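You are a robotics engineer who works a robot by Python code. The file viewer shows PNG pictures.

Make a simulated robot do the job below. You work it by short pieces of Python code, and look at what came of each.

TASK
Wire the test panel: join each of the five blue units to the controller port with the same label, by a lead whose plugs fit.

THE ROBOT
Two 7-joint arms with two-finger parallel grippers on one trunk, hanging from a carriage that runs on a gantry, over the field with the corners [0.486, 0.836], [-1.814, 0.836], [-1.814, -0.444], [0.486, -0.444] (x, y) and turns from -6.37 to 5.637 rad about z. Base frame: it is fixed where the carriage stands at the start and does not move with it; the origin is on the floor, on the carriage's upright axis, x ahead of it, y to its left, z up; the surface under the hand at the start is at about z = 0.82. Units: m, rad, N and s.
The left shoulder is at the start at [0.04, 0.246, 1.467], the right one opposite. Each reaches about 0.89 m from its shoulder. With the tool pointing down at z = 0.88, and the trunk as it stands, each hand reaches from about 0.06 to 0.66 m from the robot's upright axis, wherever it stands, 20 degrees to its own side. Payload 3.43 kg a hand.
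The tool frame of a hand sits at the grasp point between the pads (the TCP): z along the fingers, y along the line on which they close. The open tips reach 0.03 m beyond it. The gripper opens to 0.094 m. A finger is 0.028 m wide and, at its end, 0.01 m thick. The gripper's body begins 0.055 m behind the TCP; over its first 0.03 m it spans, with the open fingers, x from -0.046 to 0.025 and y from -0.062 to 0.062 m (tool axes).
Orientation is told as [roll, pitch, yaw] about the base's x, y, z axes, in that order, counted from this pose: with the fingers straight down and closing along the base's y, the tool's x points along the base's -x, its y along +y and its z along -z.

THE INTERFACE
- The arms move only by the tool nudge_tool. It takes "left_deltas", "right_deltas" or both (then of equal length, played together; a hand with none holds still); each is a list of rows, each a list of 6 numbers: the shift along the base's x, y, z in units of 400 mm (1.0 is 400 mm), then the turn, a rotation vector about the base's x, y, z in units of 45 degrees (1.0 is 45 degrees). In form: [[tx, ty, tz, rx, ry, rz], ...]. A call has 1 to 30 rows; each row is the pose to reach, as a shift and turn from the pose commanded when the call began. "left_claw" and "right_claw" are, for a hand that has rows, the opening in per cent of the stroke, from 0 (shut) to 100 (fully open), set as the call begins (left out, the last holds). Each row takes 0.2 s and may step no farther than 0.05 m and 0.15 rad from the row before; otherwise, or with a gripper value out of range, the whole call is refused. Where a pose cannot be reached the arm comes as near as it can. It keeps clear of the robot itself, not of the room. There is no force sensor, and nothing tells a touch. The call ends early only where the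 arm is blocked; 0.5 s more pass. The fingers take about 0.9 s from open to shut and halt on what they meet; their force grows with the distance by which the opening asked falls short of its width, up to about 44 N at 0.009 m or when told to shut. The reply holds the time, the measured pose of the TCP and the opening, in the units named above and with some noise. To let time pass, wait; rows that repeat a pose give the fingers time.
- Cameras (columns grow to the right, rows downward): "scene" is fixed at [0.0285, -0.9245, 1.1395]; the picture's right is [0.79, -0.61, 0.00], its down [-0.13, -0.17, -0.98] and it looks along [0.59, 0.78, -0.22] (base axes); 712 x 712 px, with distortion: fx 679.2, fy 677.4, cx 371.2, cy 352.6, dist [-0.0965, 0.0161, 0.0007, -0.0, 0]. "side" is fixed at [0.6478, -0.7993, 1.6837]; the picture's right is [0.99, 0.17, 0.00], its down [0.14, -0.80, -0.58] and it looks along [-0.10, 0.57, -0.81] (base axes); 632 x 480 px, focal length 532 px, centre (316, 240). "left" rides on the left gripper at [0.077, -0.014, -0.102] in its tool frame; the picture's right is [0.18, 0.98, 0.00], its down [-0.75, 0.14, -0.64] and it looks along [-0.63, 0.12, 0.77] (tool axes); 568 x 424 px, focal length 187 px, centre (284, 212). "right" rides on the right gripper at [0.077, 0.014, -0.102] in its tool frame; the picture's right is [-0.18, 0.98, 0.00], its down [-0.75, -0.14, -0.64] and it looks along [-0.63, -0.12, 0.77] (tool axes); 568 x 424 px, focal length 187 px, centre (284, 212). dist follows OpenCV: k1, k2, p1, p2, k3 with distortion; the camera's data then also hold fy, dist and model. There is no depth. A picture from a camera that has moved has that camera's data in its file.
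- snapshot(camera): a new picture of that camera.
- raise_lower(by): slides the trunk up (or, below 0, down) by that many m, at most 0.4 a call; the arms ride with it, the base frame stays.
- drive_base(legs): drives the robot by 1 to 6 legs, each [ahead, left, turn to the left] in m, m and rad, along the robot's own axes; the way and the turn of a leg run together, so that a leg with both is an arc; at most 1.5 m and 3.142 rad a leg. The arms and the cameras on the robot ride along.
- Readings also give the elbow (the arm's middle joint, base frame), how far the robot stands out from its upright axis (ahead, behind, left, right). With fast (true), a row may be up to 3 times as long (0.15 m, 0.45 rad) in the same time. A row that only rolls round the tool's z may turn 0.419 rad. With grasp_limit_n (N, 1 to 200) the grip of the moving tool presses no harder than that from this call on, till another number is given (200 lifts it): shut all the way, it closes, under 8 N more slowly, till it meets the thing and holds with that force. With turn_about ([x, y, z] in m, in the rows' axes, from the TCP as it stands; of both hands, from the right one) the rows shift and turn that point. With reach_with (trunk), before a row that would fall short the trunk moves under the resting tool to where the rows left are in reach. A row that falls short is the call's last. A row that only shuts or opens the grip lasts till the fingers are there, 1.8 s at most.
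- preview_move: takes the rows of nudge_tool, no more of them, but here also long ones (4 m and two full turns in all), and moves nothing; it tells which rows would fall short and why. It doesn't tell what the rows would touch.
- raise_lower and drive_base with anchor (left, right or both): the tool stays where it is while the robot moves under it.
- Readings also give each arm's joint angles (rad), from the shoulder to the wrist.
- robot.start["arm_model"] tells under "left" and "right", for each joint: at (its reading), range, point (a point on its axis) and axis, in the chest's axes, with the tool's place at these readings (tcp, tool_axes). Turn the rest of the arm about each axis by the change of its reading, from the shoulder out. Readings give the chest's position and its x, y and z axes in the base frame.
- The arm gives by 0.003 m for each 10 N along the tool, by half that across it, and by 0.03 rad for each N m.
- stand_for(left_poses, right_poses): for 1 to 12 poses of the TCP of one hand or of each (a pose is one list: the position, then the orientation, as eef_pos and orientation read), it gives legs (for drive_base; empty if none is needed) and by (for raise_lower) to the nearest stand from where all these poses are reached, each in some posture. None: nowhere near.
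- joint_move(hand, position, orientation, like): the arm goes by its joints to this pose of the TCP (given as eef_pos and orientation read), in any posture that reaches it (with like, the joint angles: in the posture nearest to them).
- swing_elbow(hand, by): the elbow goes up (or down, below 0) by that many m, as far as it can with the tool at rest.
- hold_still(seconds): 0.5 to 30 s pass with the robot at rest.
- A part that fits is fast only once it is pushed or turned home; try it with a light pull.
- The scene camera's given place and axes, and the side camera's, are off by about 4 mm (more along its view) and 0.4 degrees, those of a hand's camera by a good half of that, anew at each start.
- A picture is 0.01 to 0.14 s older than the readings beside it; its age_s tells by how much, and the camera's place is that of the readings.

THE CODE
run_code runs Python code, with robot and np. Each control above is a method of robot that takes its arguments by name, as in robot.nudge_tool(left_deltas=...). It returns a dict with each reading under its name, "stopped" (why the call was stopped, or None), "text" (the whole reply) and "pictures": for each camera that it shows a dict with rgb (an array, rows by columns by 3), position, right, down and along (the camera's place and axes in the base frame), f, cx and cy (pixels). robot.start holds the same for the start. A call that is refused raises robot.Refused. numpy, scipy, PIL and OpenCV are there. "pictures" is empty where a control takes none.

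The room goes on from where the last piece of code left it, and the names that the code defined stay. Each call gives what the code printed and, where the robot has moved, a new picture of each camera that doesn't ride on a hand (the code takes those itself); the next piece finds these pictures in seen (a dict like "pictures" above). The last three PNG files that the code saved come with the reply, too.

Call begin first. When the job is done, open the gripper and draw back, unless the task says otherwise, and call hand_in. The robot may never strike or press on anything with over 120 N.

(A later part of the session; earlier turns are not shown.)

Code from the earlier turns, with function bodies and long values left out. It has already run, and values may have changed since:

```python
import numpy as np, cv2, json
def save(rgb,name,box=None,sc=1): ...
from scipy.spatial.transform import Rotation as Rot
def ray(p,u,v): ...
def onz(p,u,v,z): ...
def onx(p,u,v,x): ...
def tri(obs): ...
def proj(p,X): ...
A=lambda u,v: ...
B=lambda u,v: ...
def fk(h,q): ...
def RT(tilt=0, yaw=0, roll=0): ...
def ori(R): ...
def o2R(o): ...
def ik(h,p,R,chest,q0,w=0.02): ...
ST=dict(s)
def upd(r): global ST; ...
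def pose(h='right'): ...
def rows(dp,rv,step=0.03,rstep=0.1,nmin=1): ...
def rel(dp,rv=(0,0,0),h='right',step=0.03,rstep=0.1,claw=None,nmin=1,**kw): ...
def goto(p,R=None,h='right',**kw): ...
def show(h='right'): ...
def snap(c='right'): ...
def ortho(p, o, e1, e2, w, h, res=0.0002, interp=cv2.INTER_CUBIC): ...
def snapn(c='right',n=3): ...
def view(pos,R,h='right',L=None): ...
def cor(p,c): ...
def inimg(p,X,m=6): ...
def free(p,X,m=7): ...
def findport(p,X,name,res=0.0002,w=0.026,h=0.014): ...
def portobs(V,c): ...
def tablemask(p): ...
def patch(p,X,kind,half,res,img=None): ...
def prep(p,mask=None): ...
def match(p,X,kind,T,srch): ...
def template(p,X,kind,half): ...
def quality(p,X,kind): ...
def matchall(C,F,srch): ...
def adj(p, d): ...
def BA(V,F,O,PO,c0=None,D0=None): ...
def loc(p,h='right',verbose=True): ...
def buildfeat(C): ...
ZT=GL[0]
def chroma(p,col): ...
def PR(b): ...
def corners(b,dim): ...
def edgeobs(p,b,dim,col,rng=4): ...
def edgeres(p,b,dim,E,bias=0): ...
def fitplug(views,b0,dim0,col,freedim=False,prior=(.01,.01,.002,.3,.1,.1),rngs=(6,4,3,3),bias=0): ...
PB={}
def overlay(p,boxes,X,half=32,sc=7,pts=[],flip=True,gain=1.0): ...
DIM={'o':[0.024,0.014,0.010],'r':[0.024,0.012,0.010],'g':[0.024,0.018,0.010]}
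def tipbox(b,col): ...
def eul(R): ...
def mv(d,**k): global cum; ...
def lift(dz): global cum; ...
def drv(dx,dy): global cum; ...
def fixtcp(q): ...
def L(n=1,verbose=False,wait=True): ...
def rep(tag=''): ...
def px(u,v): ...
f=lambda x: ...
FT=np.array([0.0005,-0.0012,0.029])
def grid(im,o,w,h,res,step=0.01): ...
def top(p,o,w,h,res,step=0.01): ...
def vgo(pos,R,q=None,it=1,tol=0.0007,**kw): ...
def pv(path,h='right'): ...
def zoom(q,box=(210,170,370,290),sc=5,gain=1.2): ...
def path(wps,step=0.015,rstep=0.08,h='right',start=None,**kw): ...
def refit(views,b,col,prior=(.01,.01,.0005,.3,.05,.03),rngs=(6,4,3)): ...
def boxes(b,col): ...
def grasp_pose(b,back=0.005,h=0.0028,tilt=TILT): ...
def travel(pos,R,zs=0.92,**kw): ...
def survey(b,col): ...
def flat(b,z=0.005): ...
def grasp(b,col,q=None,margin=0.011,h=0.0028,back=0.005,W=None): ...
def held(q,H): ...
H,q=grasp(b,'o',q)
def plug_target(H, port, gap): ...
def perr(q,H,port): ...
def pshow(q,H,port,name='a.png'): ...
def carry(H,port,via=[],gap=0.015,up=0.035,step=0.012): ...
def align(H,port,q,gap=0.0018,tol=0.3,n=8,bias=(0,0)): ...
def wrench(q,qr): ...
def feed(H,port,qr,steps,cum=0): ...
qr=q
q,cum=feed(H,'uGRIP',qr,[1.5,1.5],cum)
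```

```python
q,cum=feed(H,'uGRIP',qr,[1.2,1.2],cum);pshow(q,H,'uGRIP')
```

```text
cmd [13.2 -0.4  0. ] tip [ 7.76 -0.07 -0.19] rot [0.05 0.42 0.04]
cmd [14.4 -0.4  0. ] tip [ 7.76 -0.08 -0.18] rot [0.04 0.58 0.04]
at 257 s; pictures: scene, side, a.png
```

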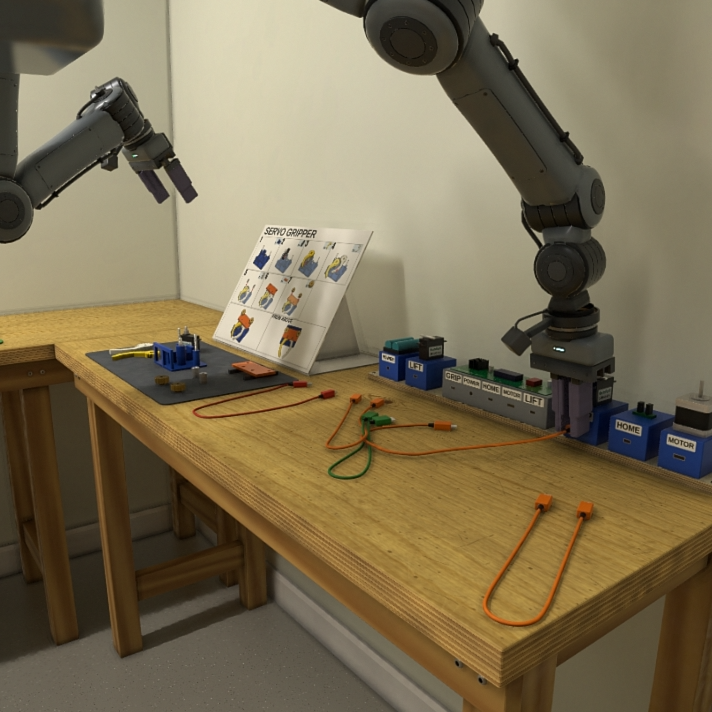

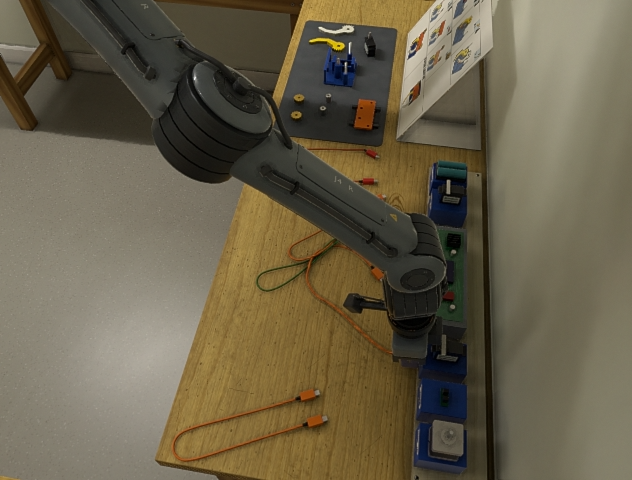

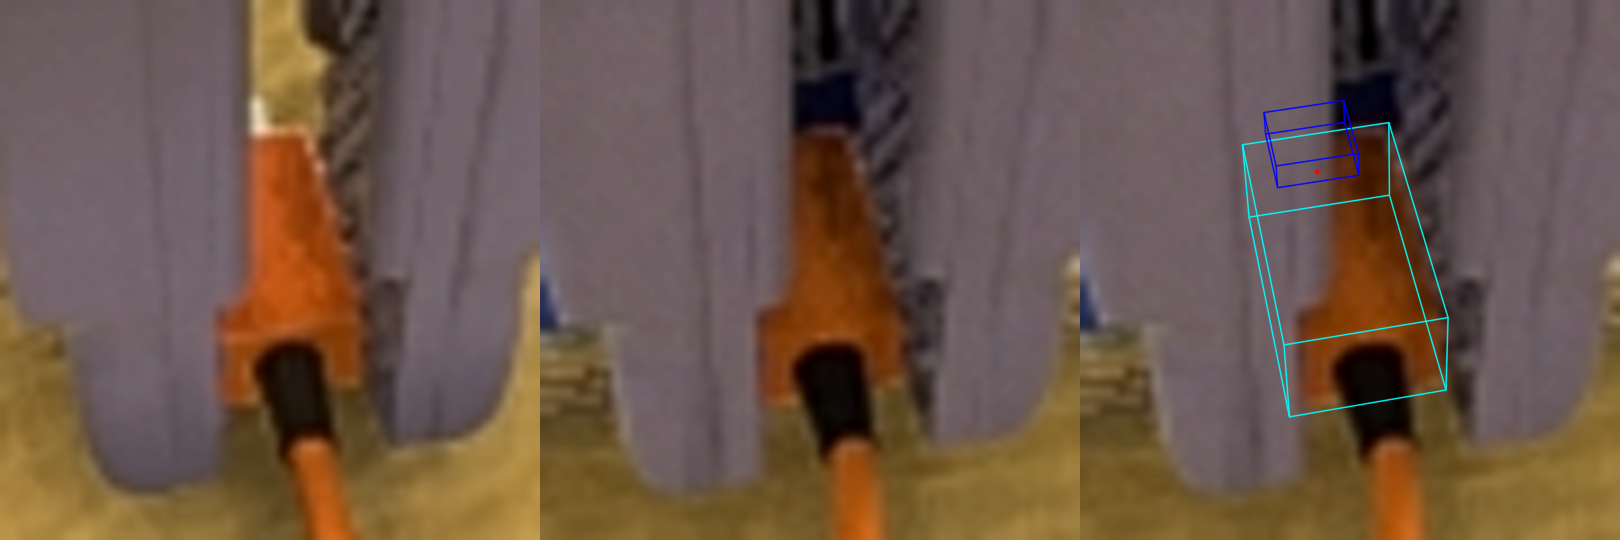

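```python
q,cum=feed(H,'uGRIP',qr,[-3,-1.8,-1.0,-0.6],cum)
```

```text
cmd [11.4 -0.4  0. ] tip [ 7.77 -0.08 -0.12] rot [0.06 0.11 0.02]
cmd [ 9.6 -0.4  0. ] tip [ 7.77 -0.08 -0.1 ] rot [ 0.08 -0.04  0.03]
cmd [ 8.6 -0.4  0. ] tip [ 7.76 -0.08 -0.09] rot [ 0.02 -0.15 -0.01]
cmd [ 8.  -0.4  0. ] tip [ 7.76 -0.08 -0.08] rot [ 0.02 -0.16 -0.01]
at 261 s; pictures: scene, side
```

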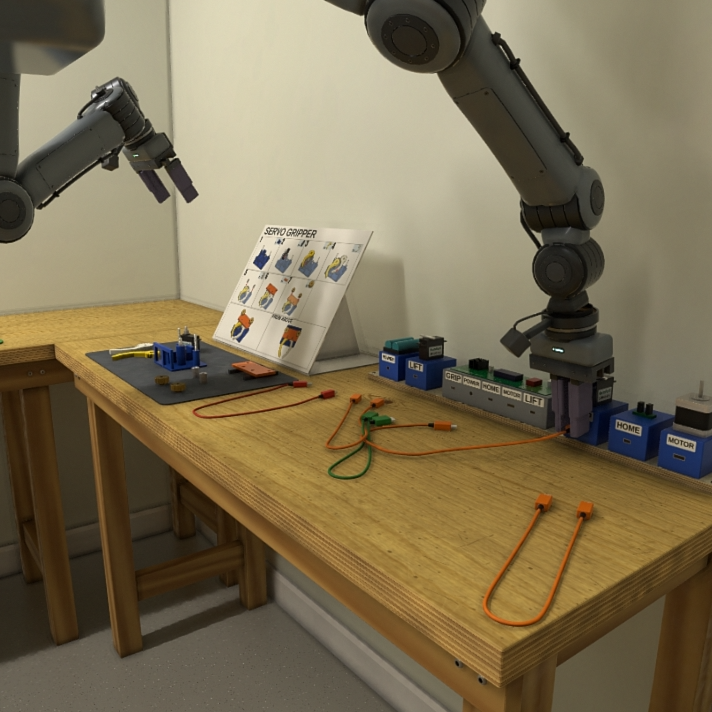

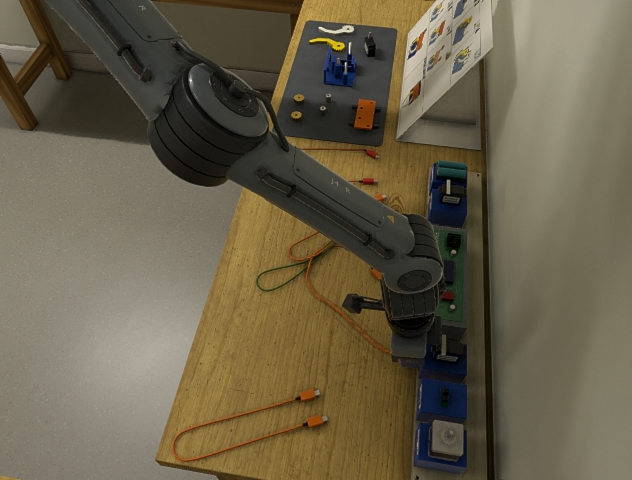

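```python
def release(H,margin=0.008):
    W=DIM[H['col']][1]
    rel([0,0,0],claw=(W+margin)/0.094*100,nmin=6)
    q=L(2);rel([-0.004,0,0.022],step=0.006);rel([-0.03,0,0.02],step=0.02)
    return q
rel([0.002,0,0]);q=release(H);print(ST['right_finger_gap'])
DONE={'uGRIP':'o'}
q1=q
travel([0.62,-0.22,0.91],RT(8),right_claw=100);W=[L(2,True)]
goto([0.57,-0.22,0.90],RT(0));W.append(L(2,True))
save(top(W[1],[0.57,-0.21,ZT+0.003],0.30,0.26,0.00027,0.02),'a.png')
save(W[0]['rgb'][::-1,::-1],'b.png',(0,120,568,424),2.5)
```

```text
0.0217
loc n 166 face 8 inl 155 med 0.055 d [ 0.37 -0.89  0.81  1.55  0.59 -0.3 ]
loc n 137 face 5 inl 128 med 0.059 d [-1.25  0.81  1.04  0.34  0.37  0.42]
at 271 s; pictures: scene, side, a.png, b.png
```

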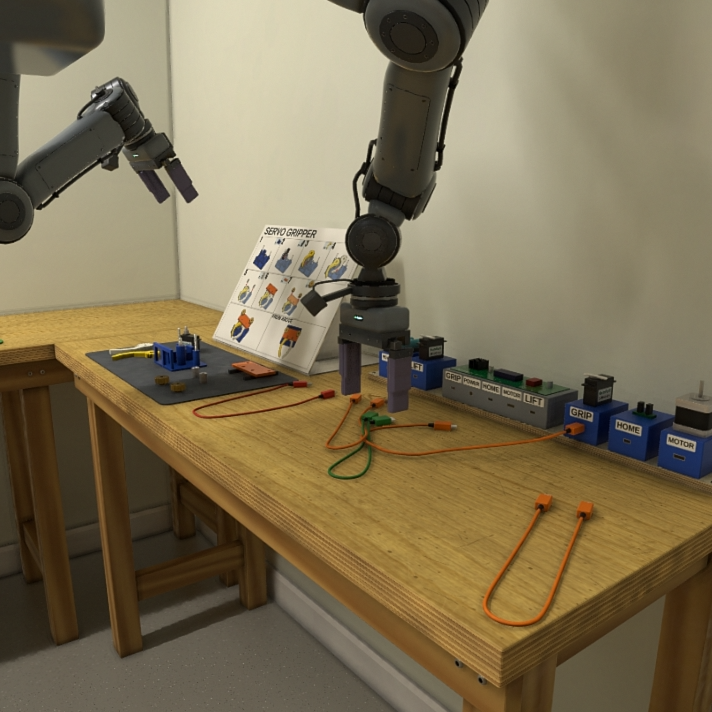

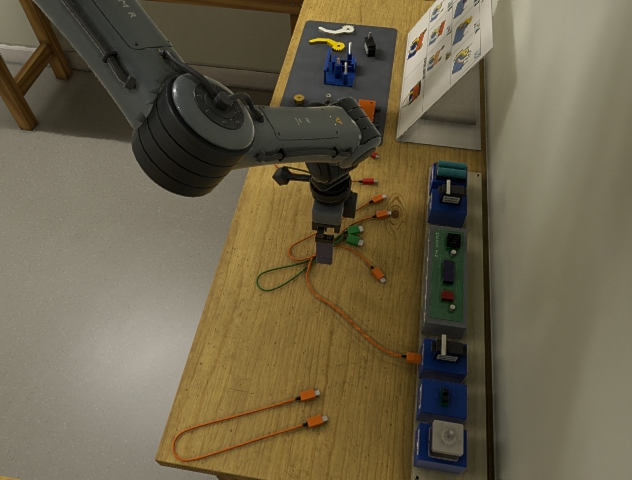

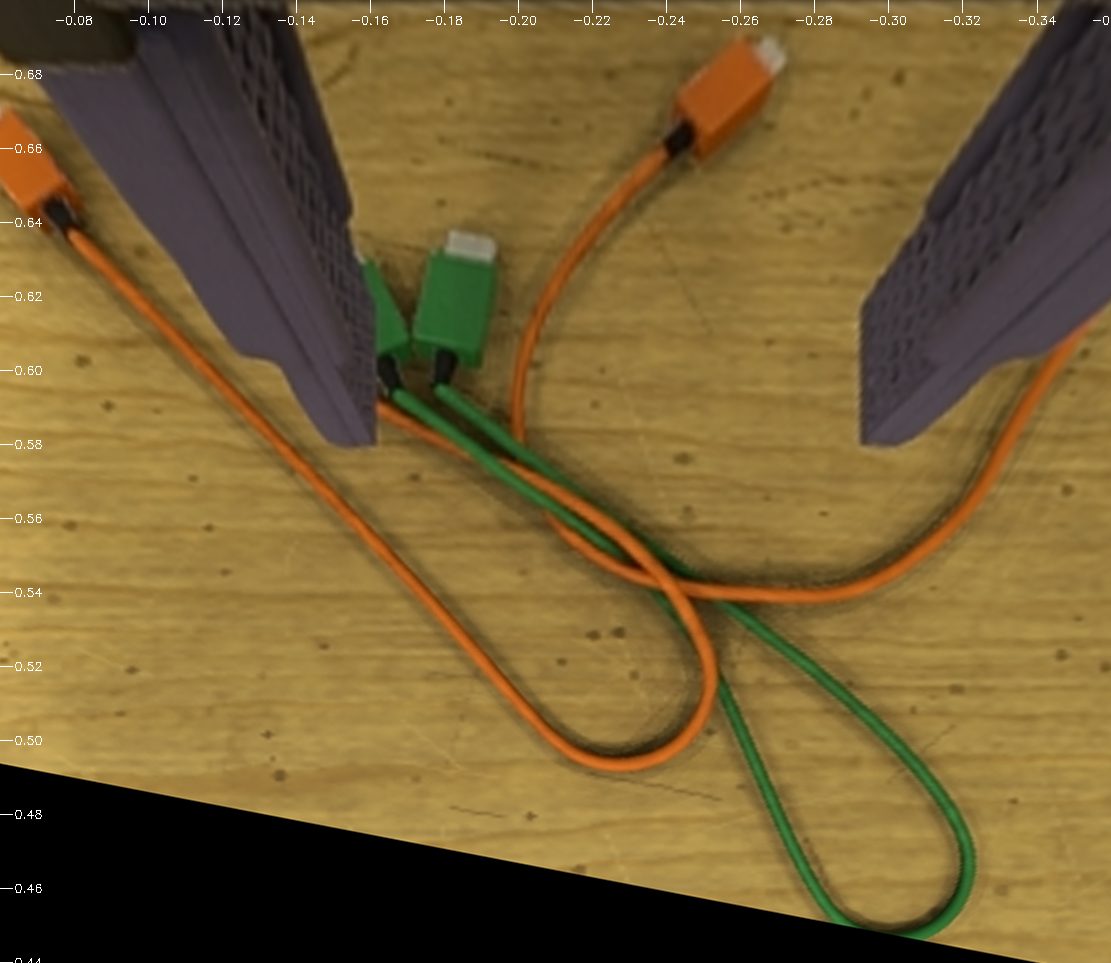

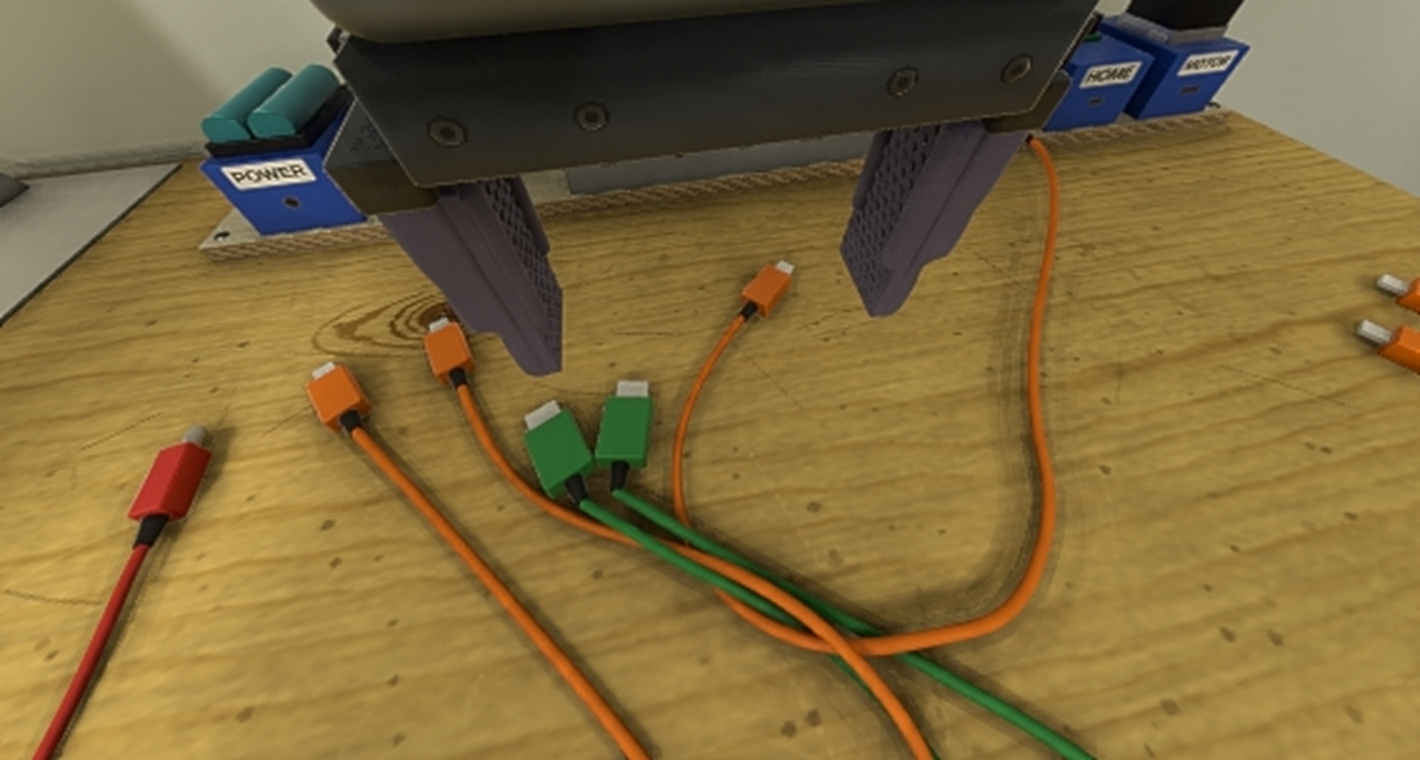

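```python
goto([0.655,-0.185,0.89],RT(8,0));W.append(L(2,True))
goto([0.66,-0.16,0.89],RT(8,0));W.append(L(2,True))
PF=(.01,.01,.0003,.3,.01,.01)
PB['gb']=refit([W[0],W[2],W[3]],[0.615,-0.183,ZT+.005,np.radians(-10),0,0],'g',PF,(4,3,3))
PB['ga']=refit([W[0],W[2],W[3]],[0.612,-0.158,ZT+.005,np.radians(25),0,0],'g',PF,(4,3,3))
save(np.hstack([overlay(w,boxes(PB['ga'],'g')+boxes(PB['gb'],'g'),[0.612,-0.17,ZT],56,7) for w in W[2:]]),'a.png')
save(top(W[3],[0.62,-0.16,ZT+0.007],0.16,0.14,0.00016,0.01),'b.png')
```

```text
loc n 148 face 11 inl 144 med 0.048 d [ 0.37 -0.35  0.22 -0.96  1.3   0.2 ]
loc n 142 face 8 inl 134 med 0.045 d [-0.98  1.14  0.88 -1.14 -0.26  1.33]
plug [ 614.5 -183.4] z 4.91 [-12.9   0.2  -1.5] err 0.29 275
plug [ 611.4 -159.2] z 5.1 [24.4 -3.2  1.2] err 0.3 292
at 274 s; pictures: scene, side, a.png, b.png
```

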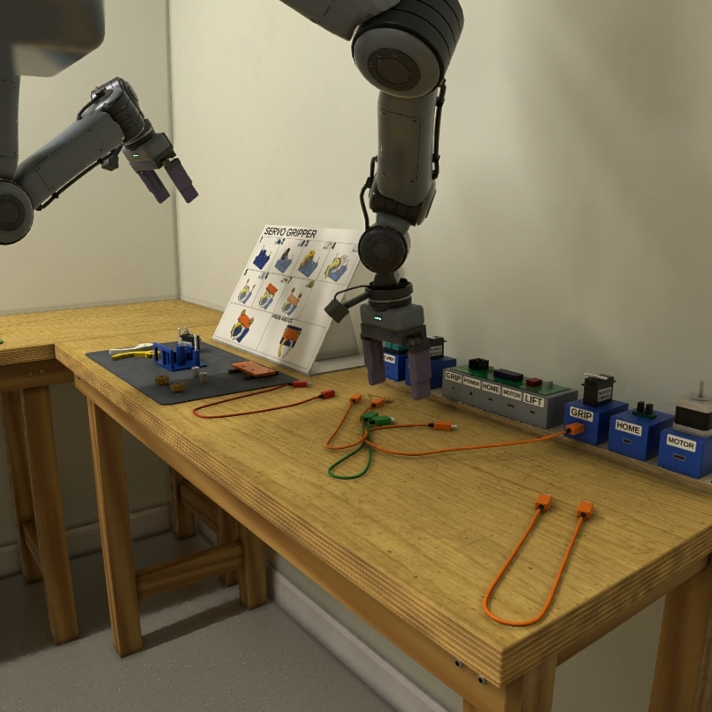

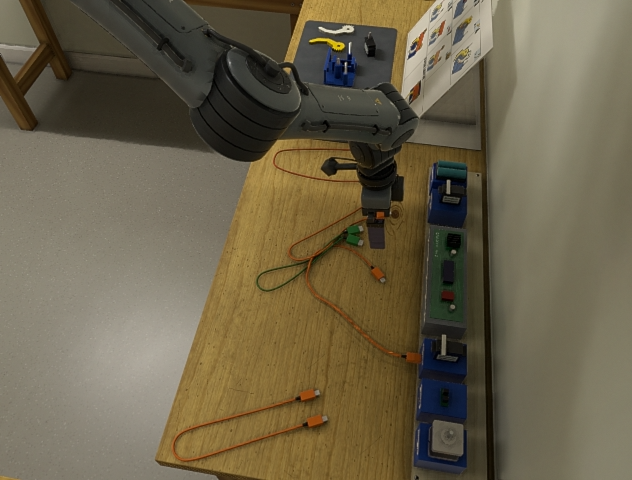

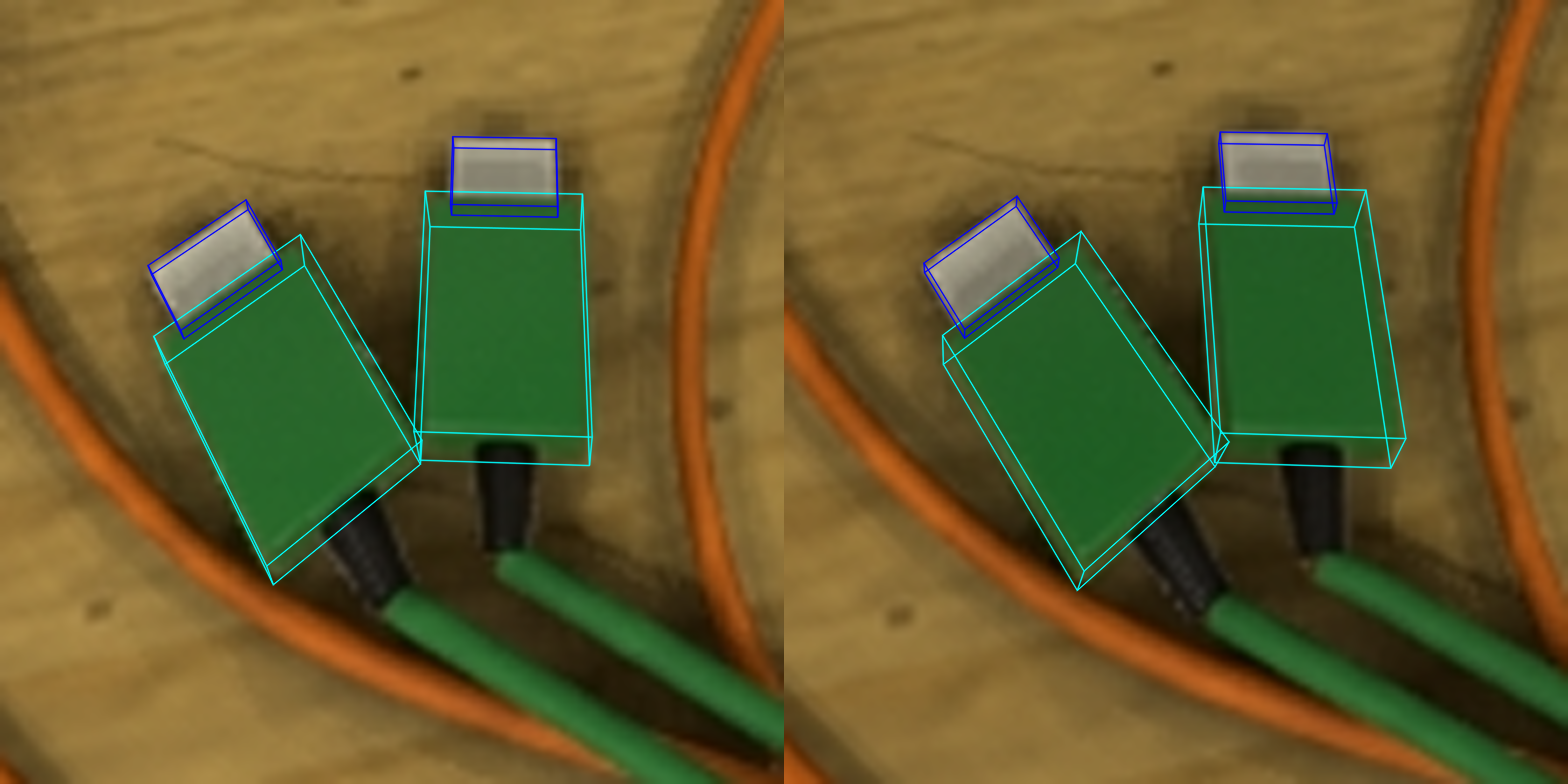

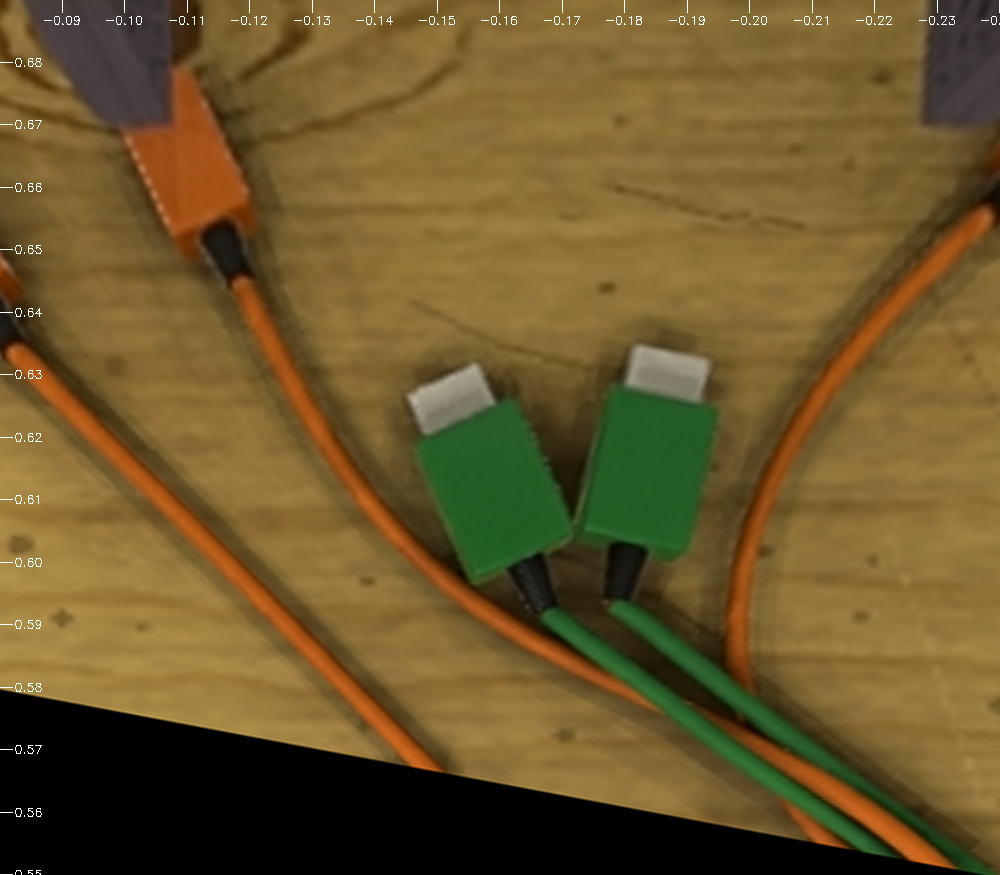

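```python
r=upd(robot.swing_elbow(hand='right',by=-0.09));show();print(ST['right_elbow'])
b=flat(PB['gb'])
pos,R=grasp_pose(b,back=-0.0195,h=0.0055)
print(pv([(pos,R),([0.585,-0.40,0.89],RT(8,-55)),([0.585,-0.40,0.853],RT(8,-55))]))
goto(pos+[0,0,0.02],R,claw=22.5,nmin=5);q=L()
q=vgo(pos+[0,0,0.007],R,q,it=4,tol=0.0006,step=0.005);print((q['tcp']-pos)*1e3,ST['right_finger_gap'])
save(zoom(q,sc=6),'a.png')
```

```text
right [0.6606, -0.1622, 0.8893] [ 0.   -7.79  0.06] gap 0.0938 q [0.628, 0.454, -1.051, 1.262, -1.059, -0.81, 1.894] t 275.9
[0.4236, -0.37, 1.2207]
every row is in reach
[-0.5872  0.0544  6.8188] 0.0207
at 282 s; pictures: scene, side, a.png
```

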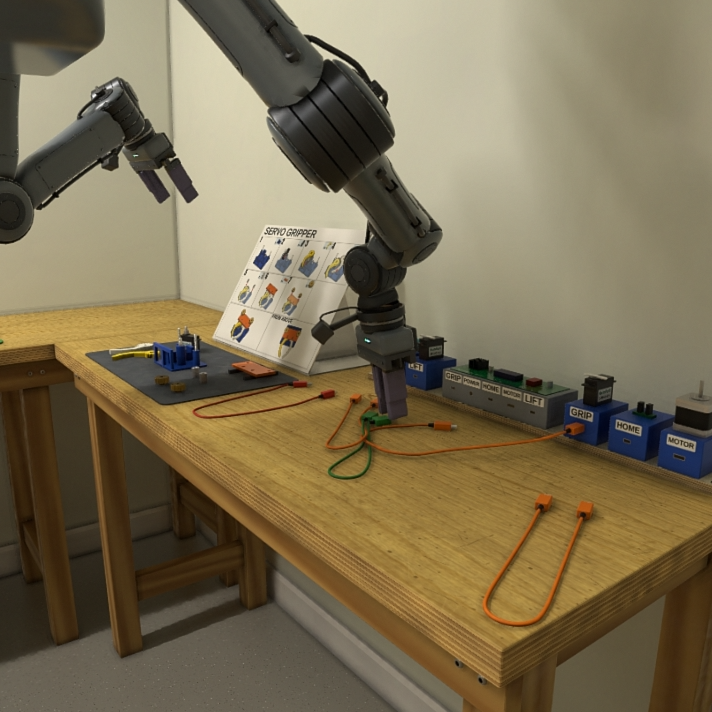

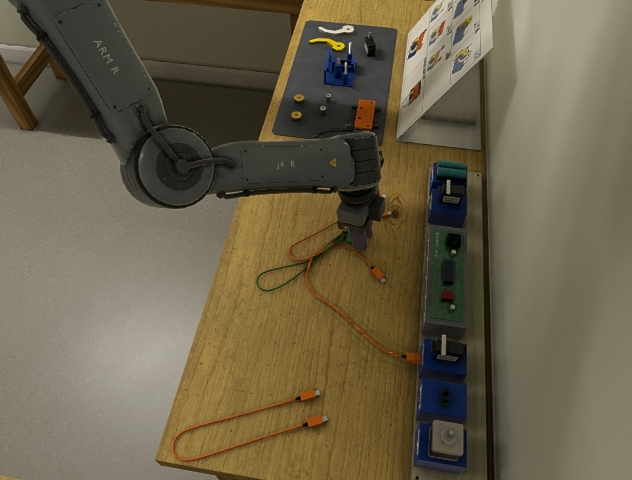

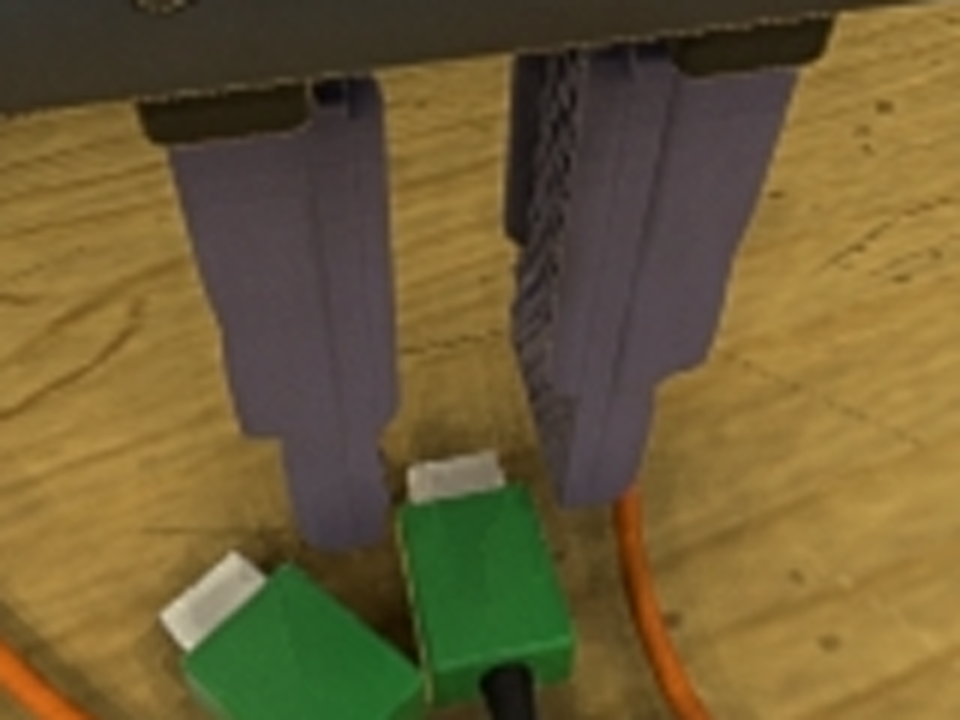

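```python
ax=PR(b)[:,0]
q=vgo(pos-0.001*ax-[0,0,0.0003],R,q,step=0.002);print((q['tcp']-pos)*1e3,eul(q['R']));a=zoom(q)
rel([0,0,0],claw=0,nmin=9,grasp_limit_n=30);q=L();show();a2=zoom(q)
G=q['R'].T@(b[:3]-q['tcp']);G[1]=FT[1];axx=q['R'].T@ax;axx[1]=0;axx/=np.linalg.norm(axx)
H=dict(G=G,GR=np.c_[axx,[0,1,0],np.cross(axx,[0,1,0])],col='g',q=q)
rel([0.002,-0.008,0.012],step=0.004);q=L();show()
save(np.hstack([a,a2,zoom(q)]),'a.png',None,0.75)
```

```text
[-0.7079  0.5959  0.6521] [ -0.1839  -7.6605 -12.9627]
right [0.6279, -0.184, 0.8558] [ -0.23  -7.73 -13.06] gap 0.0169 q [0.518, 0.49, -1.021, 1.285, -0.958, -0.857, 2.016] t 286.8
right [0.6314, -0.1935, 0.8668] [ -0.23  -7.73 -13.06] gap 0.0169 q [0.52, 0.511, -0.995, 1.316, -1.005, -0.862, 2.04] t 288.6
at 289 s; pictures: scene, side, a.png
```

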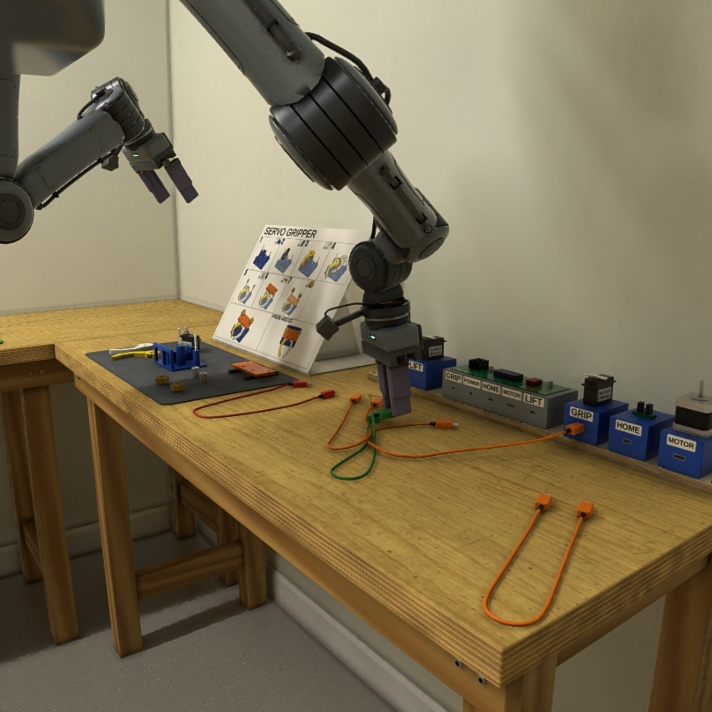

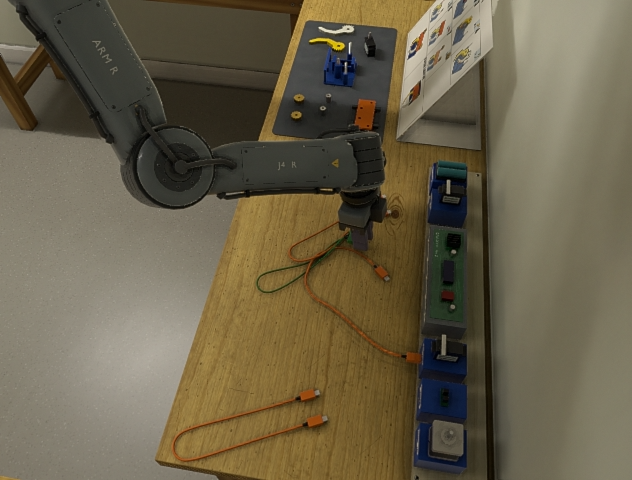

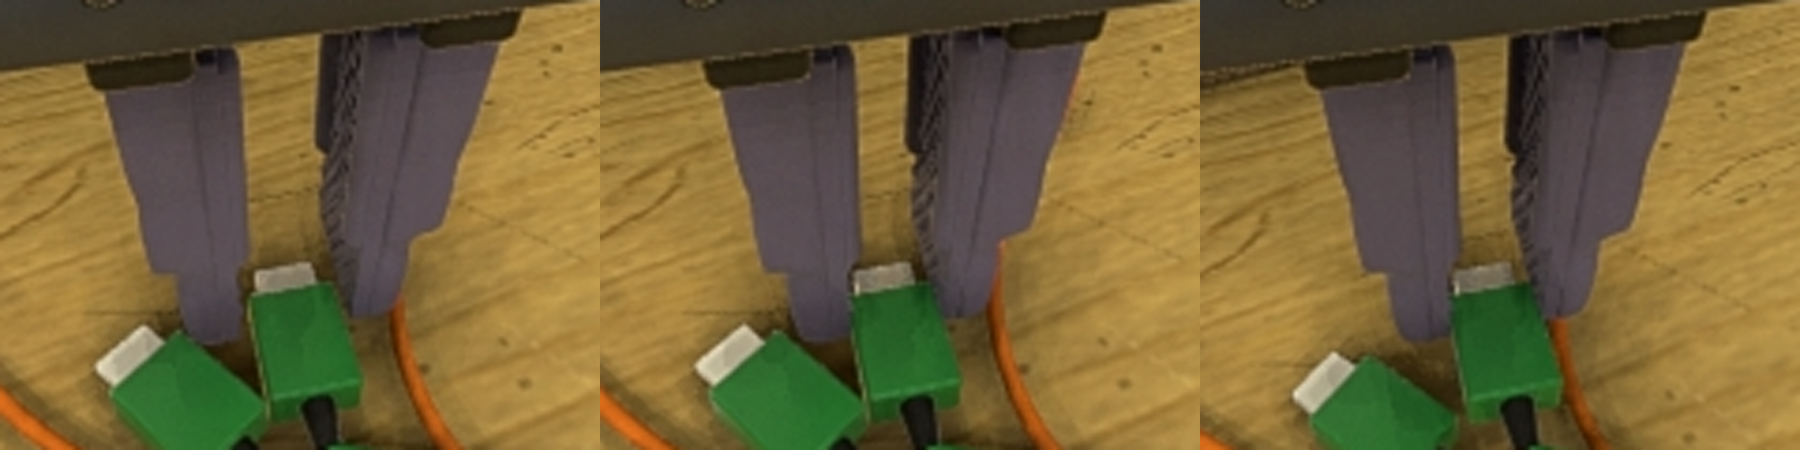

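```python
def hand_for(H,x,y,z,yaw):
    R=Rot.from_euler('z',yaw,degrees=True).as_matrix()@H['GR'].T
    return np.array([x,y,ZT+z])-R@H['G'],R
ok=path([hand_for(H,0.62,-0.21,0.03,-10),hand_for(H,0.63,-0.27,0.032,-20),hand_for(H,0.615,-0.33,0.03,-40),hand_for(H,0.585,-0.395,0.02,-55)],step=0.01)
q=L(2,True);show()
save(q['rgb'][::-1,::-1],'b.png',(0,120,568,424),2.5)
```

```text
loc n 71 face 3 inl 70 med 0.047 d [ 1.23 -0.48 -0.23  0.86  1.14  0.81]
right [0.5944, -0.4081, 0.8717] [  0.11  -7.73 -54.77] gap 0.0169 q [0.311, 0.84, -0.717, 1.358, -1.007, -0.716, 2.485] t 294.6
at 295 s; pictures: scene, side, b.png
```

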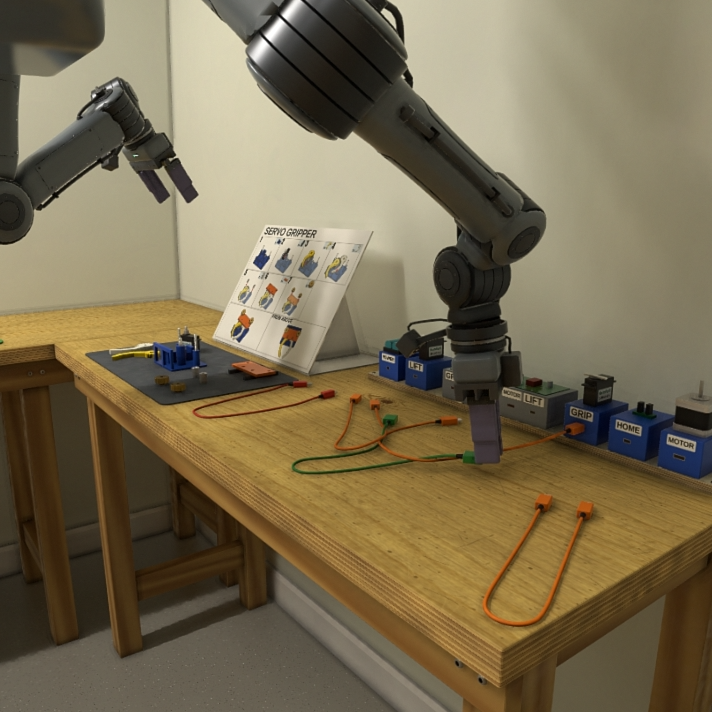

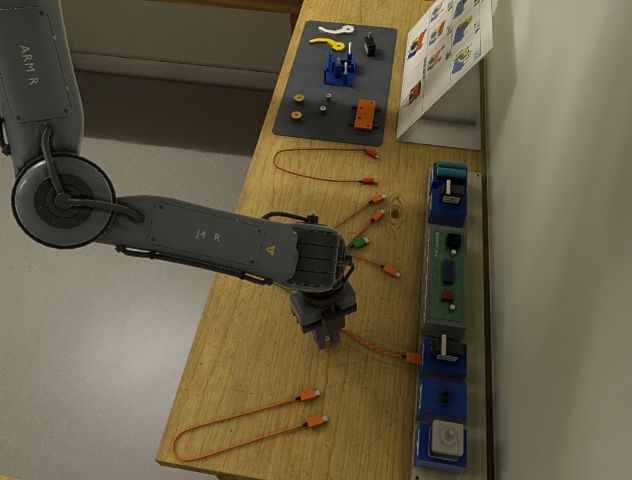

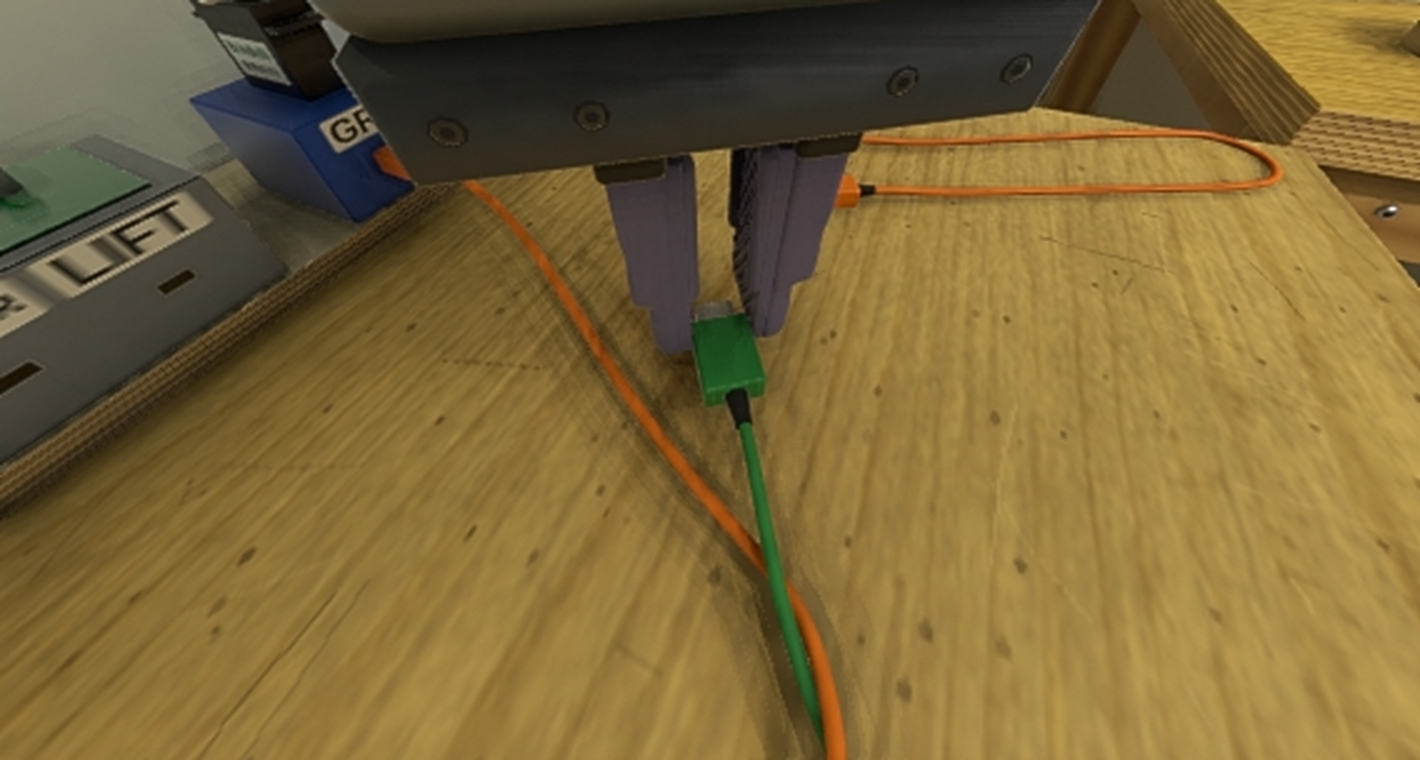

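```python
pos,R=hand_for(H,0.585,-0.395,0.0052,-55)
q=vgo(pos,R,q,step=0.004);PB['gb']=held(q,H);print(PB['gb'])
rel([0,0,0],claw=35,nmin=6,grasp_limit_n=200);rel([0,0,0.04])
travel([0.63,-0.22,0.91],RT(8),right_claw=100);W=[L(2,True)]
goto([0.55,-0.22,0.92],RT(0));W.append(L(2,True))
save(top(W[1],[0.56,-0.24,ZT+0.003],0.40,0.30,0.0003,0.02),'a.png')
save(W[0]['rgb'][::-1,::-1],'b.png',(0,120,568,424),2.5)
```

```text
[ 0.5855 -0.3941  0.8257 -0.9625 -0.0036 -0.0044]
loc n 153 face 8 inl 146 med 0.061 d [0.97 0.55 0.36 0.18 1.18 0.79]
loc n 123 face 2 inl 118 med 0.058 d [-0.63 -1.27 -1.07 -0.63 -0.05  0.39]
at 304 s; pictures: scene, side, a.png, b.png
```

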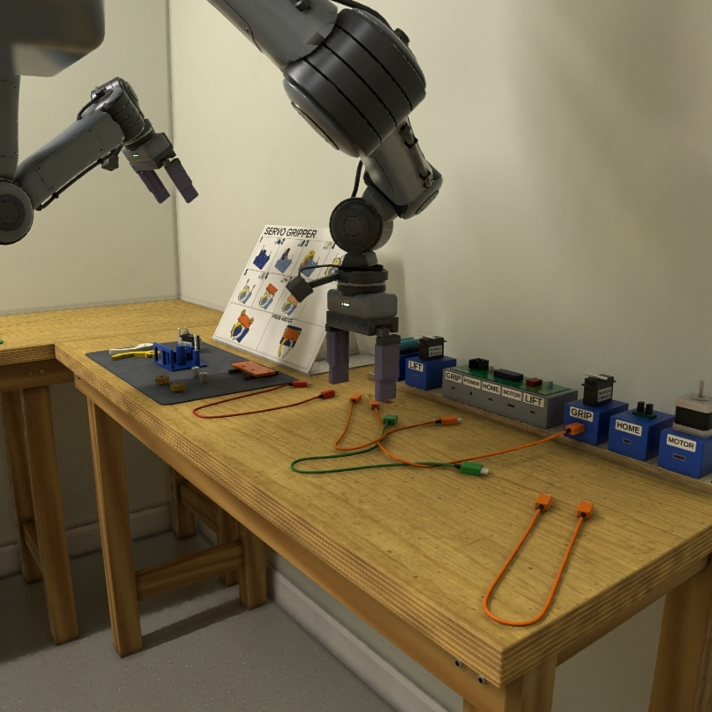

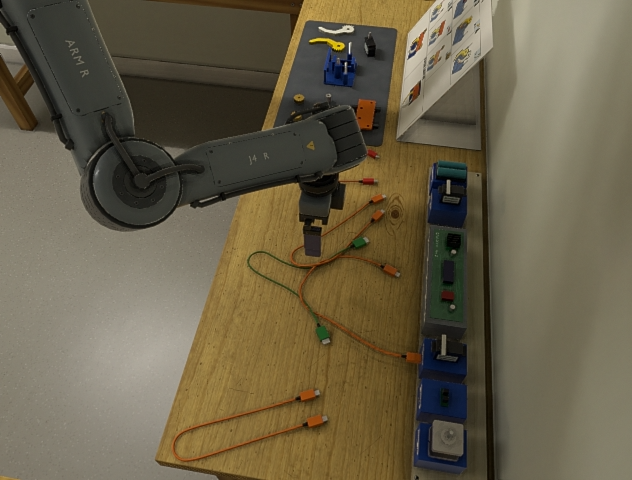

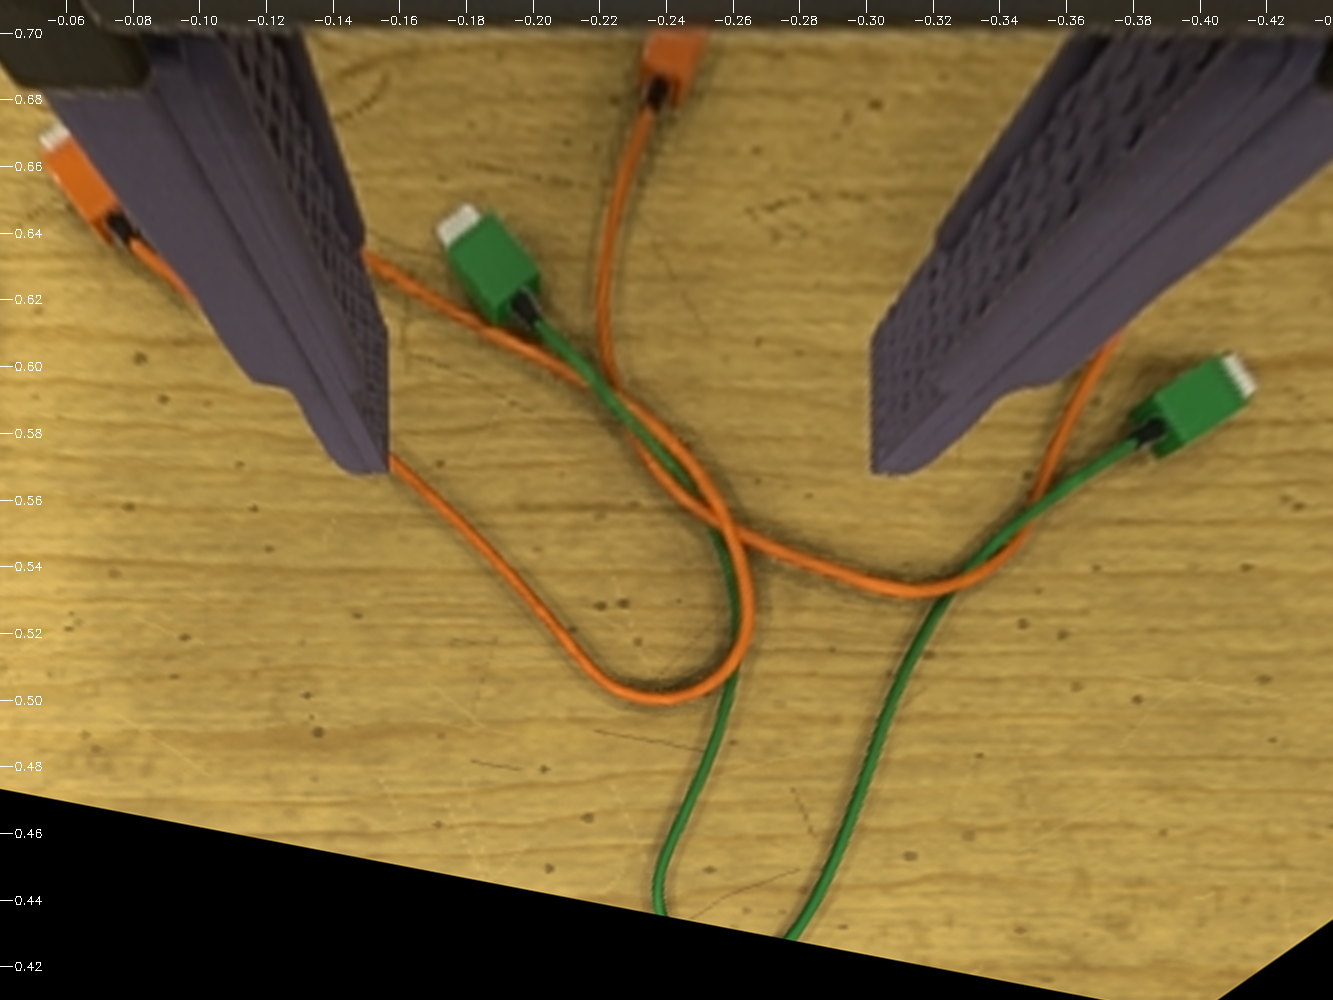

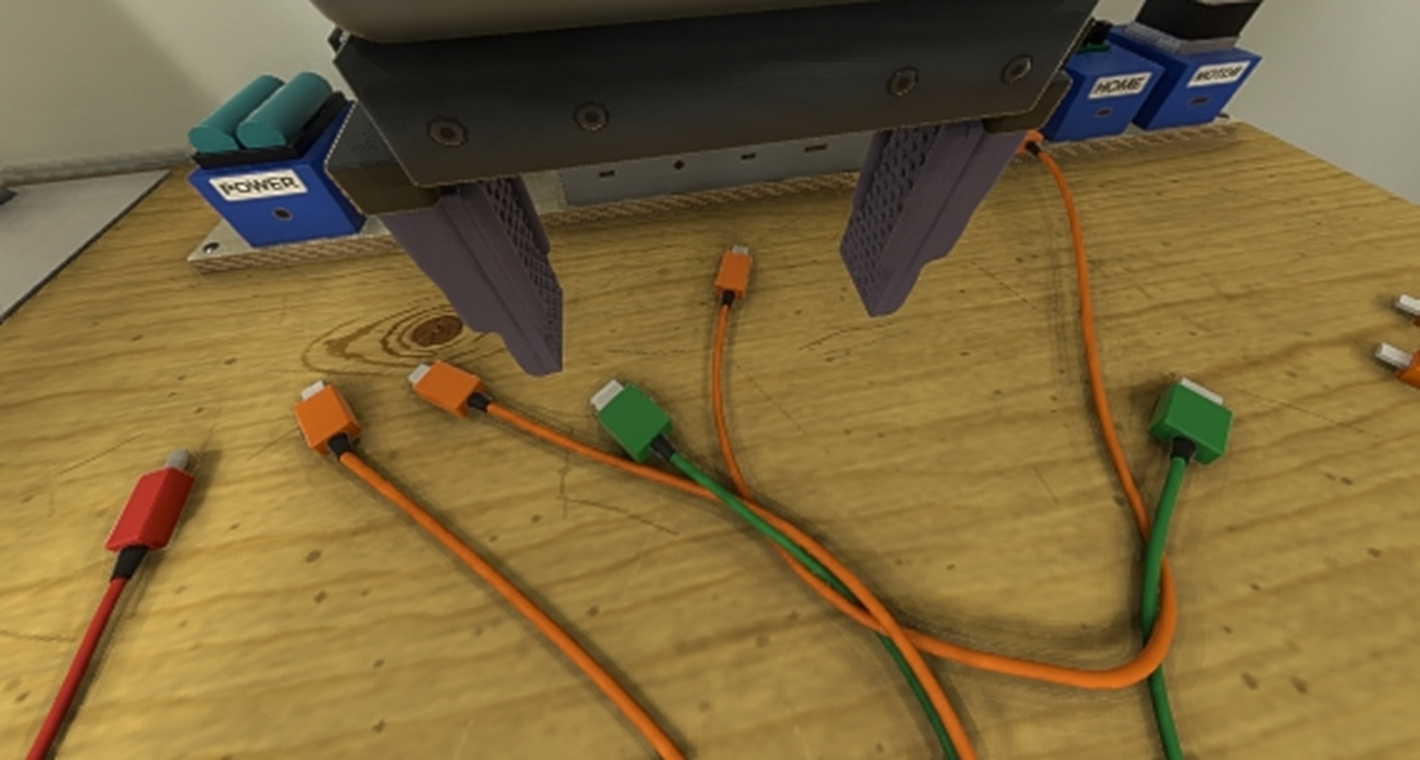

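```python
b=np.array([0.628,-0.187,ZT+.005,np.radians(40),0,0])
pos,R=grasp_pose(b);ax=PR(b)[:,0]
goto(pos+0.045*ax+[0,0,0.035],R);v1=L(2)
goto(pos+0.01*ax+[0,0,0.03],R);q=L(2);show()
b=refit([W[0],v1,q],b,'g',PF,(6,4,3))
save(np.hstack([overlay(w,boxes(b,'g'),b[:3],56,7) for w in (v1,q)]),'a.png')
save(top(v1,[0.61,-0.17,ZT+0.003],0.16,0.14,0.00016,0.01),'b.png')
```

```text
right [0.6291, -0.185, 0.8831] [ 0.06 -7.85 39.71] gap 0.0938 q [0.67, 0.604, -1.22, 1.386, -1.0, -0.609, 1.299] t 307.4
plug [ 627.2 -188.3] z 5.16 [36.3 12.6 -0.5] err 0.19 253
at 307 s; pictures: scene, side, a.png, b.png
```

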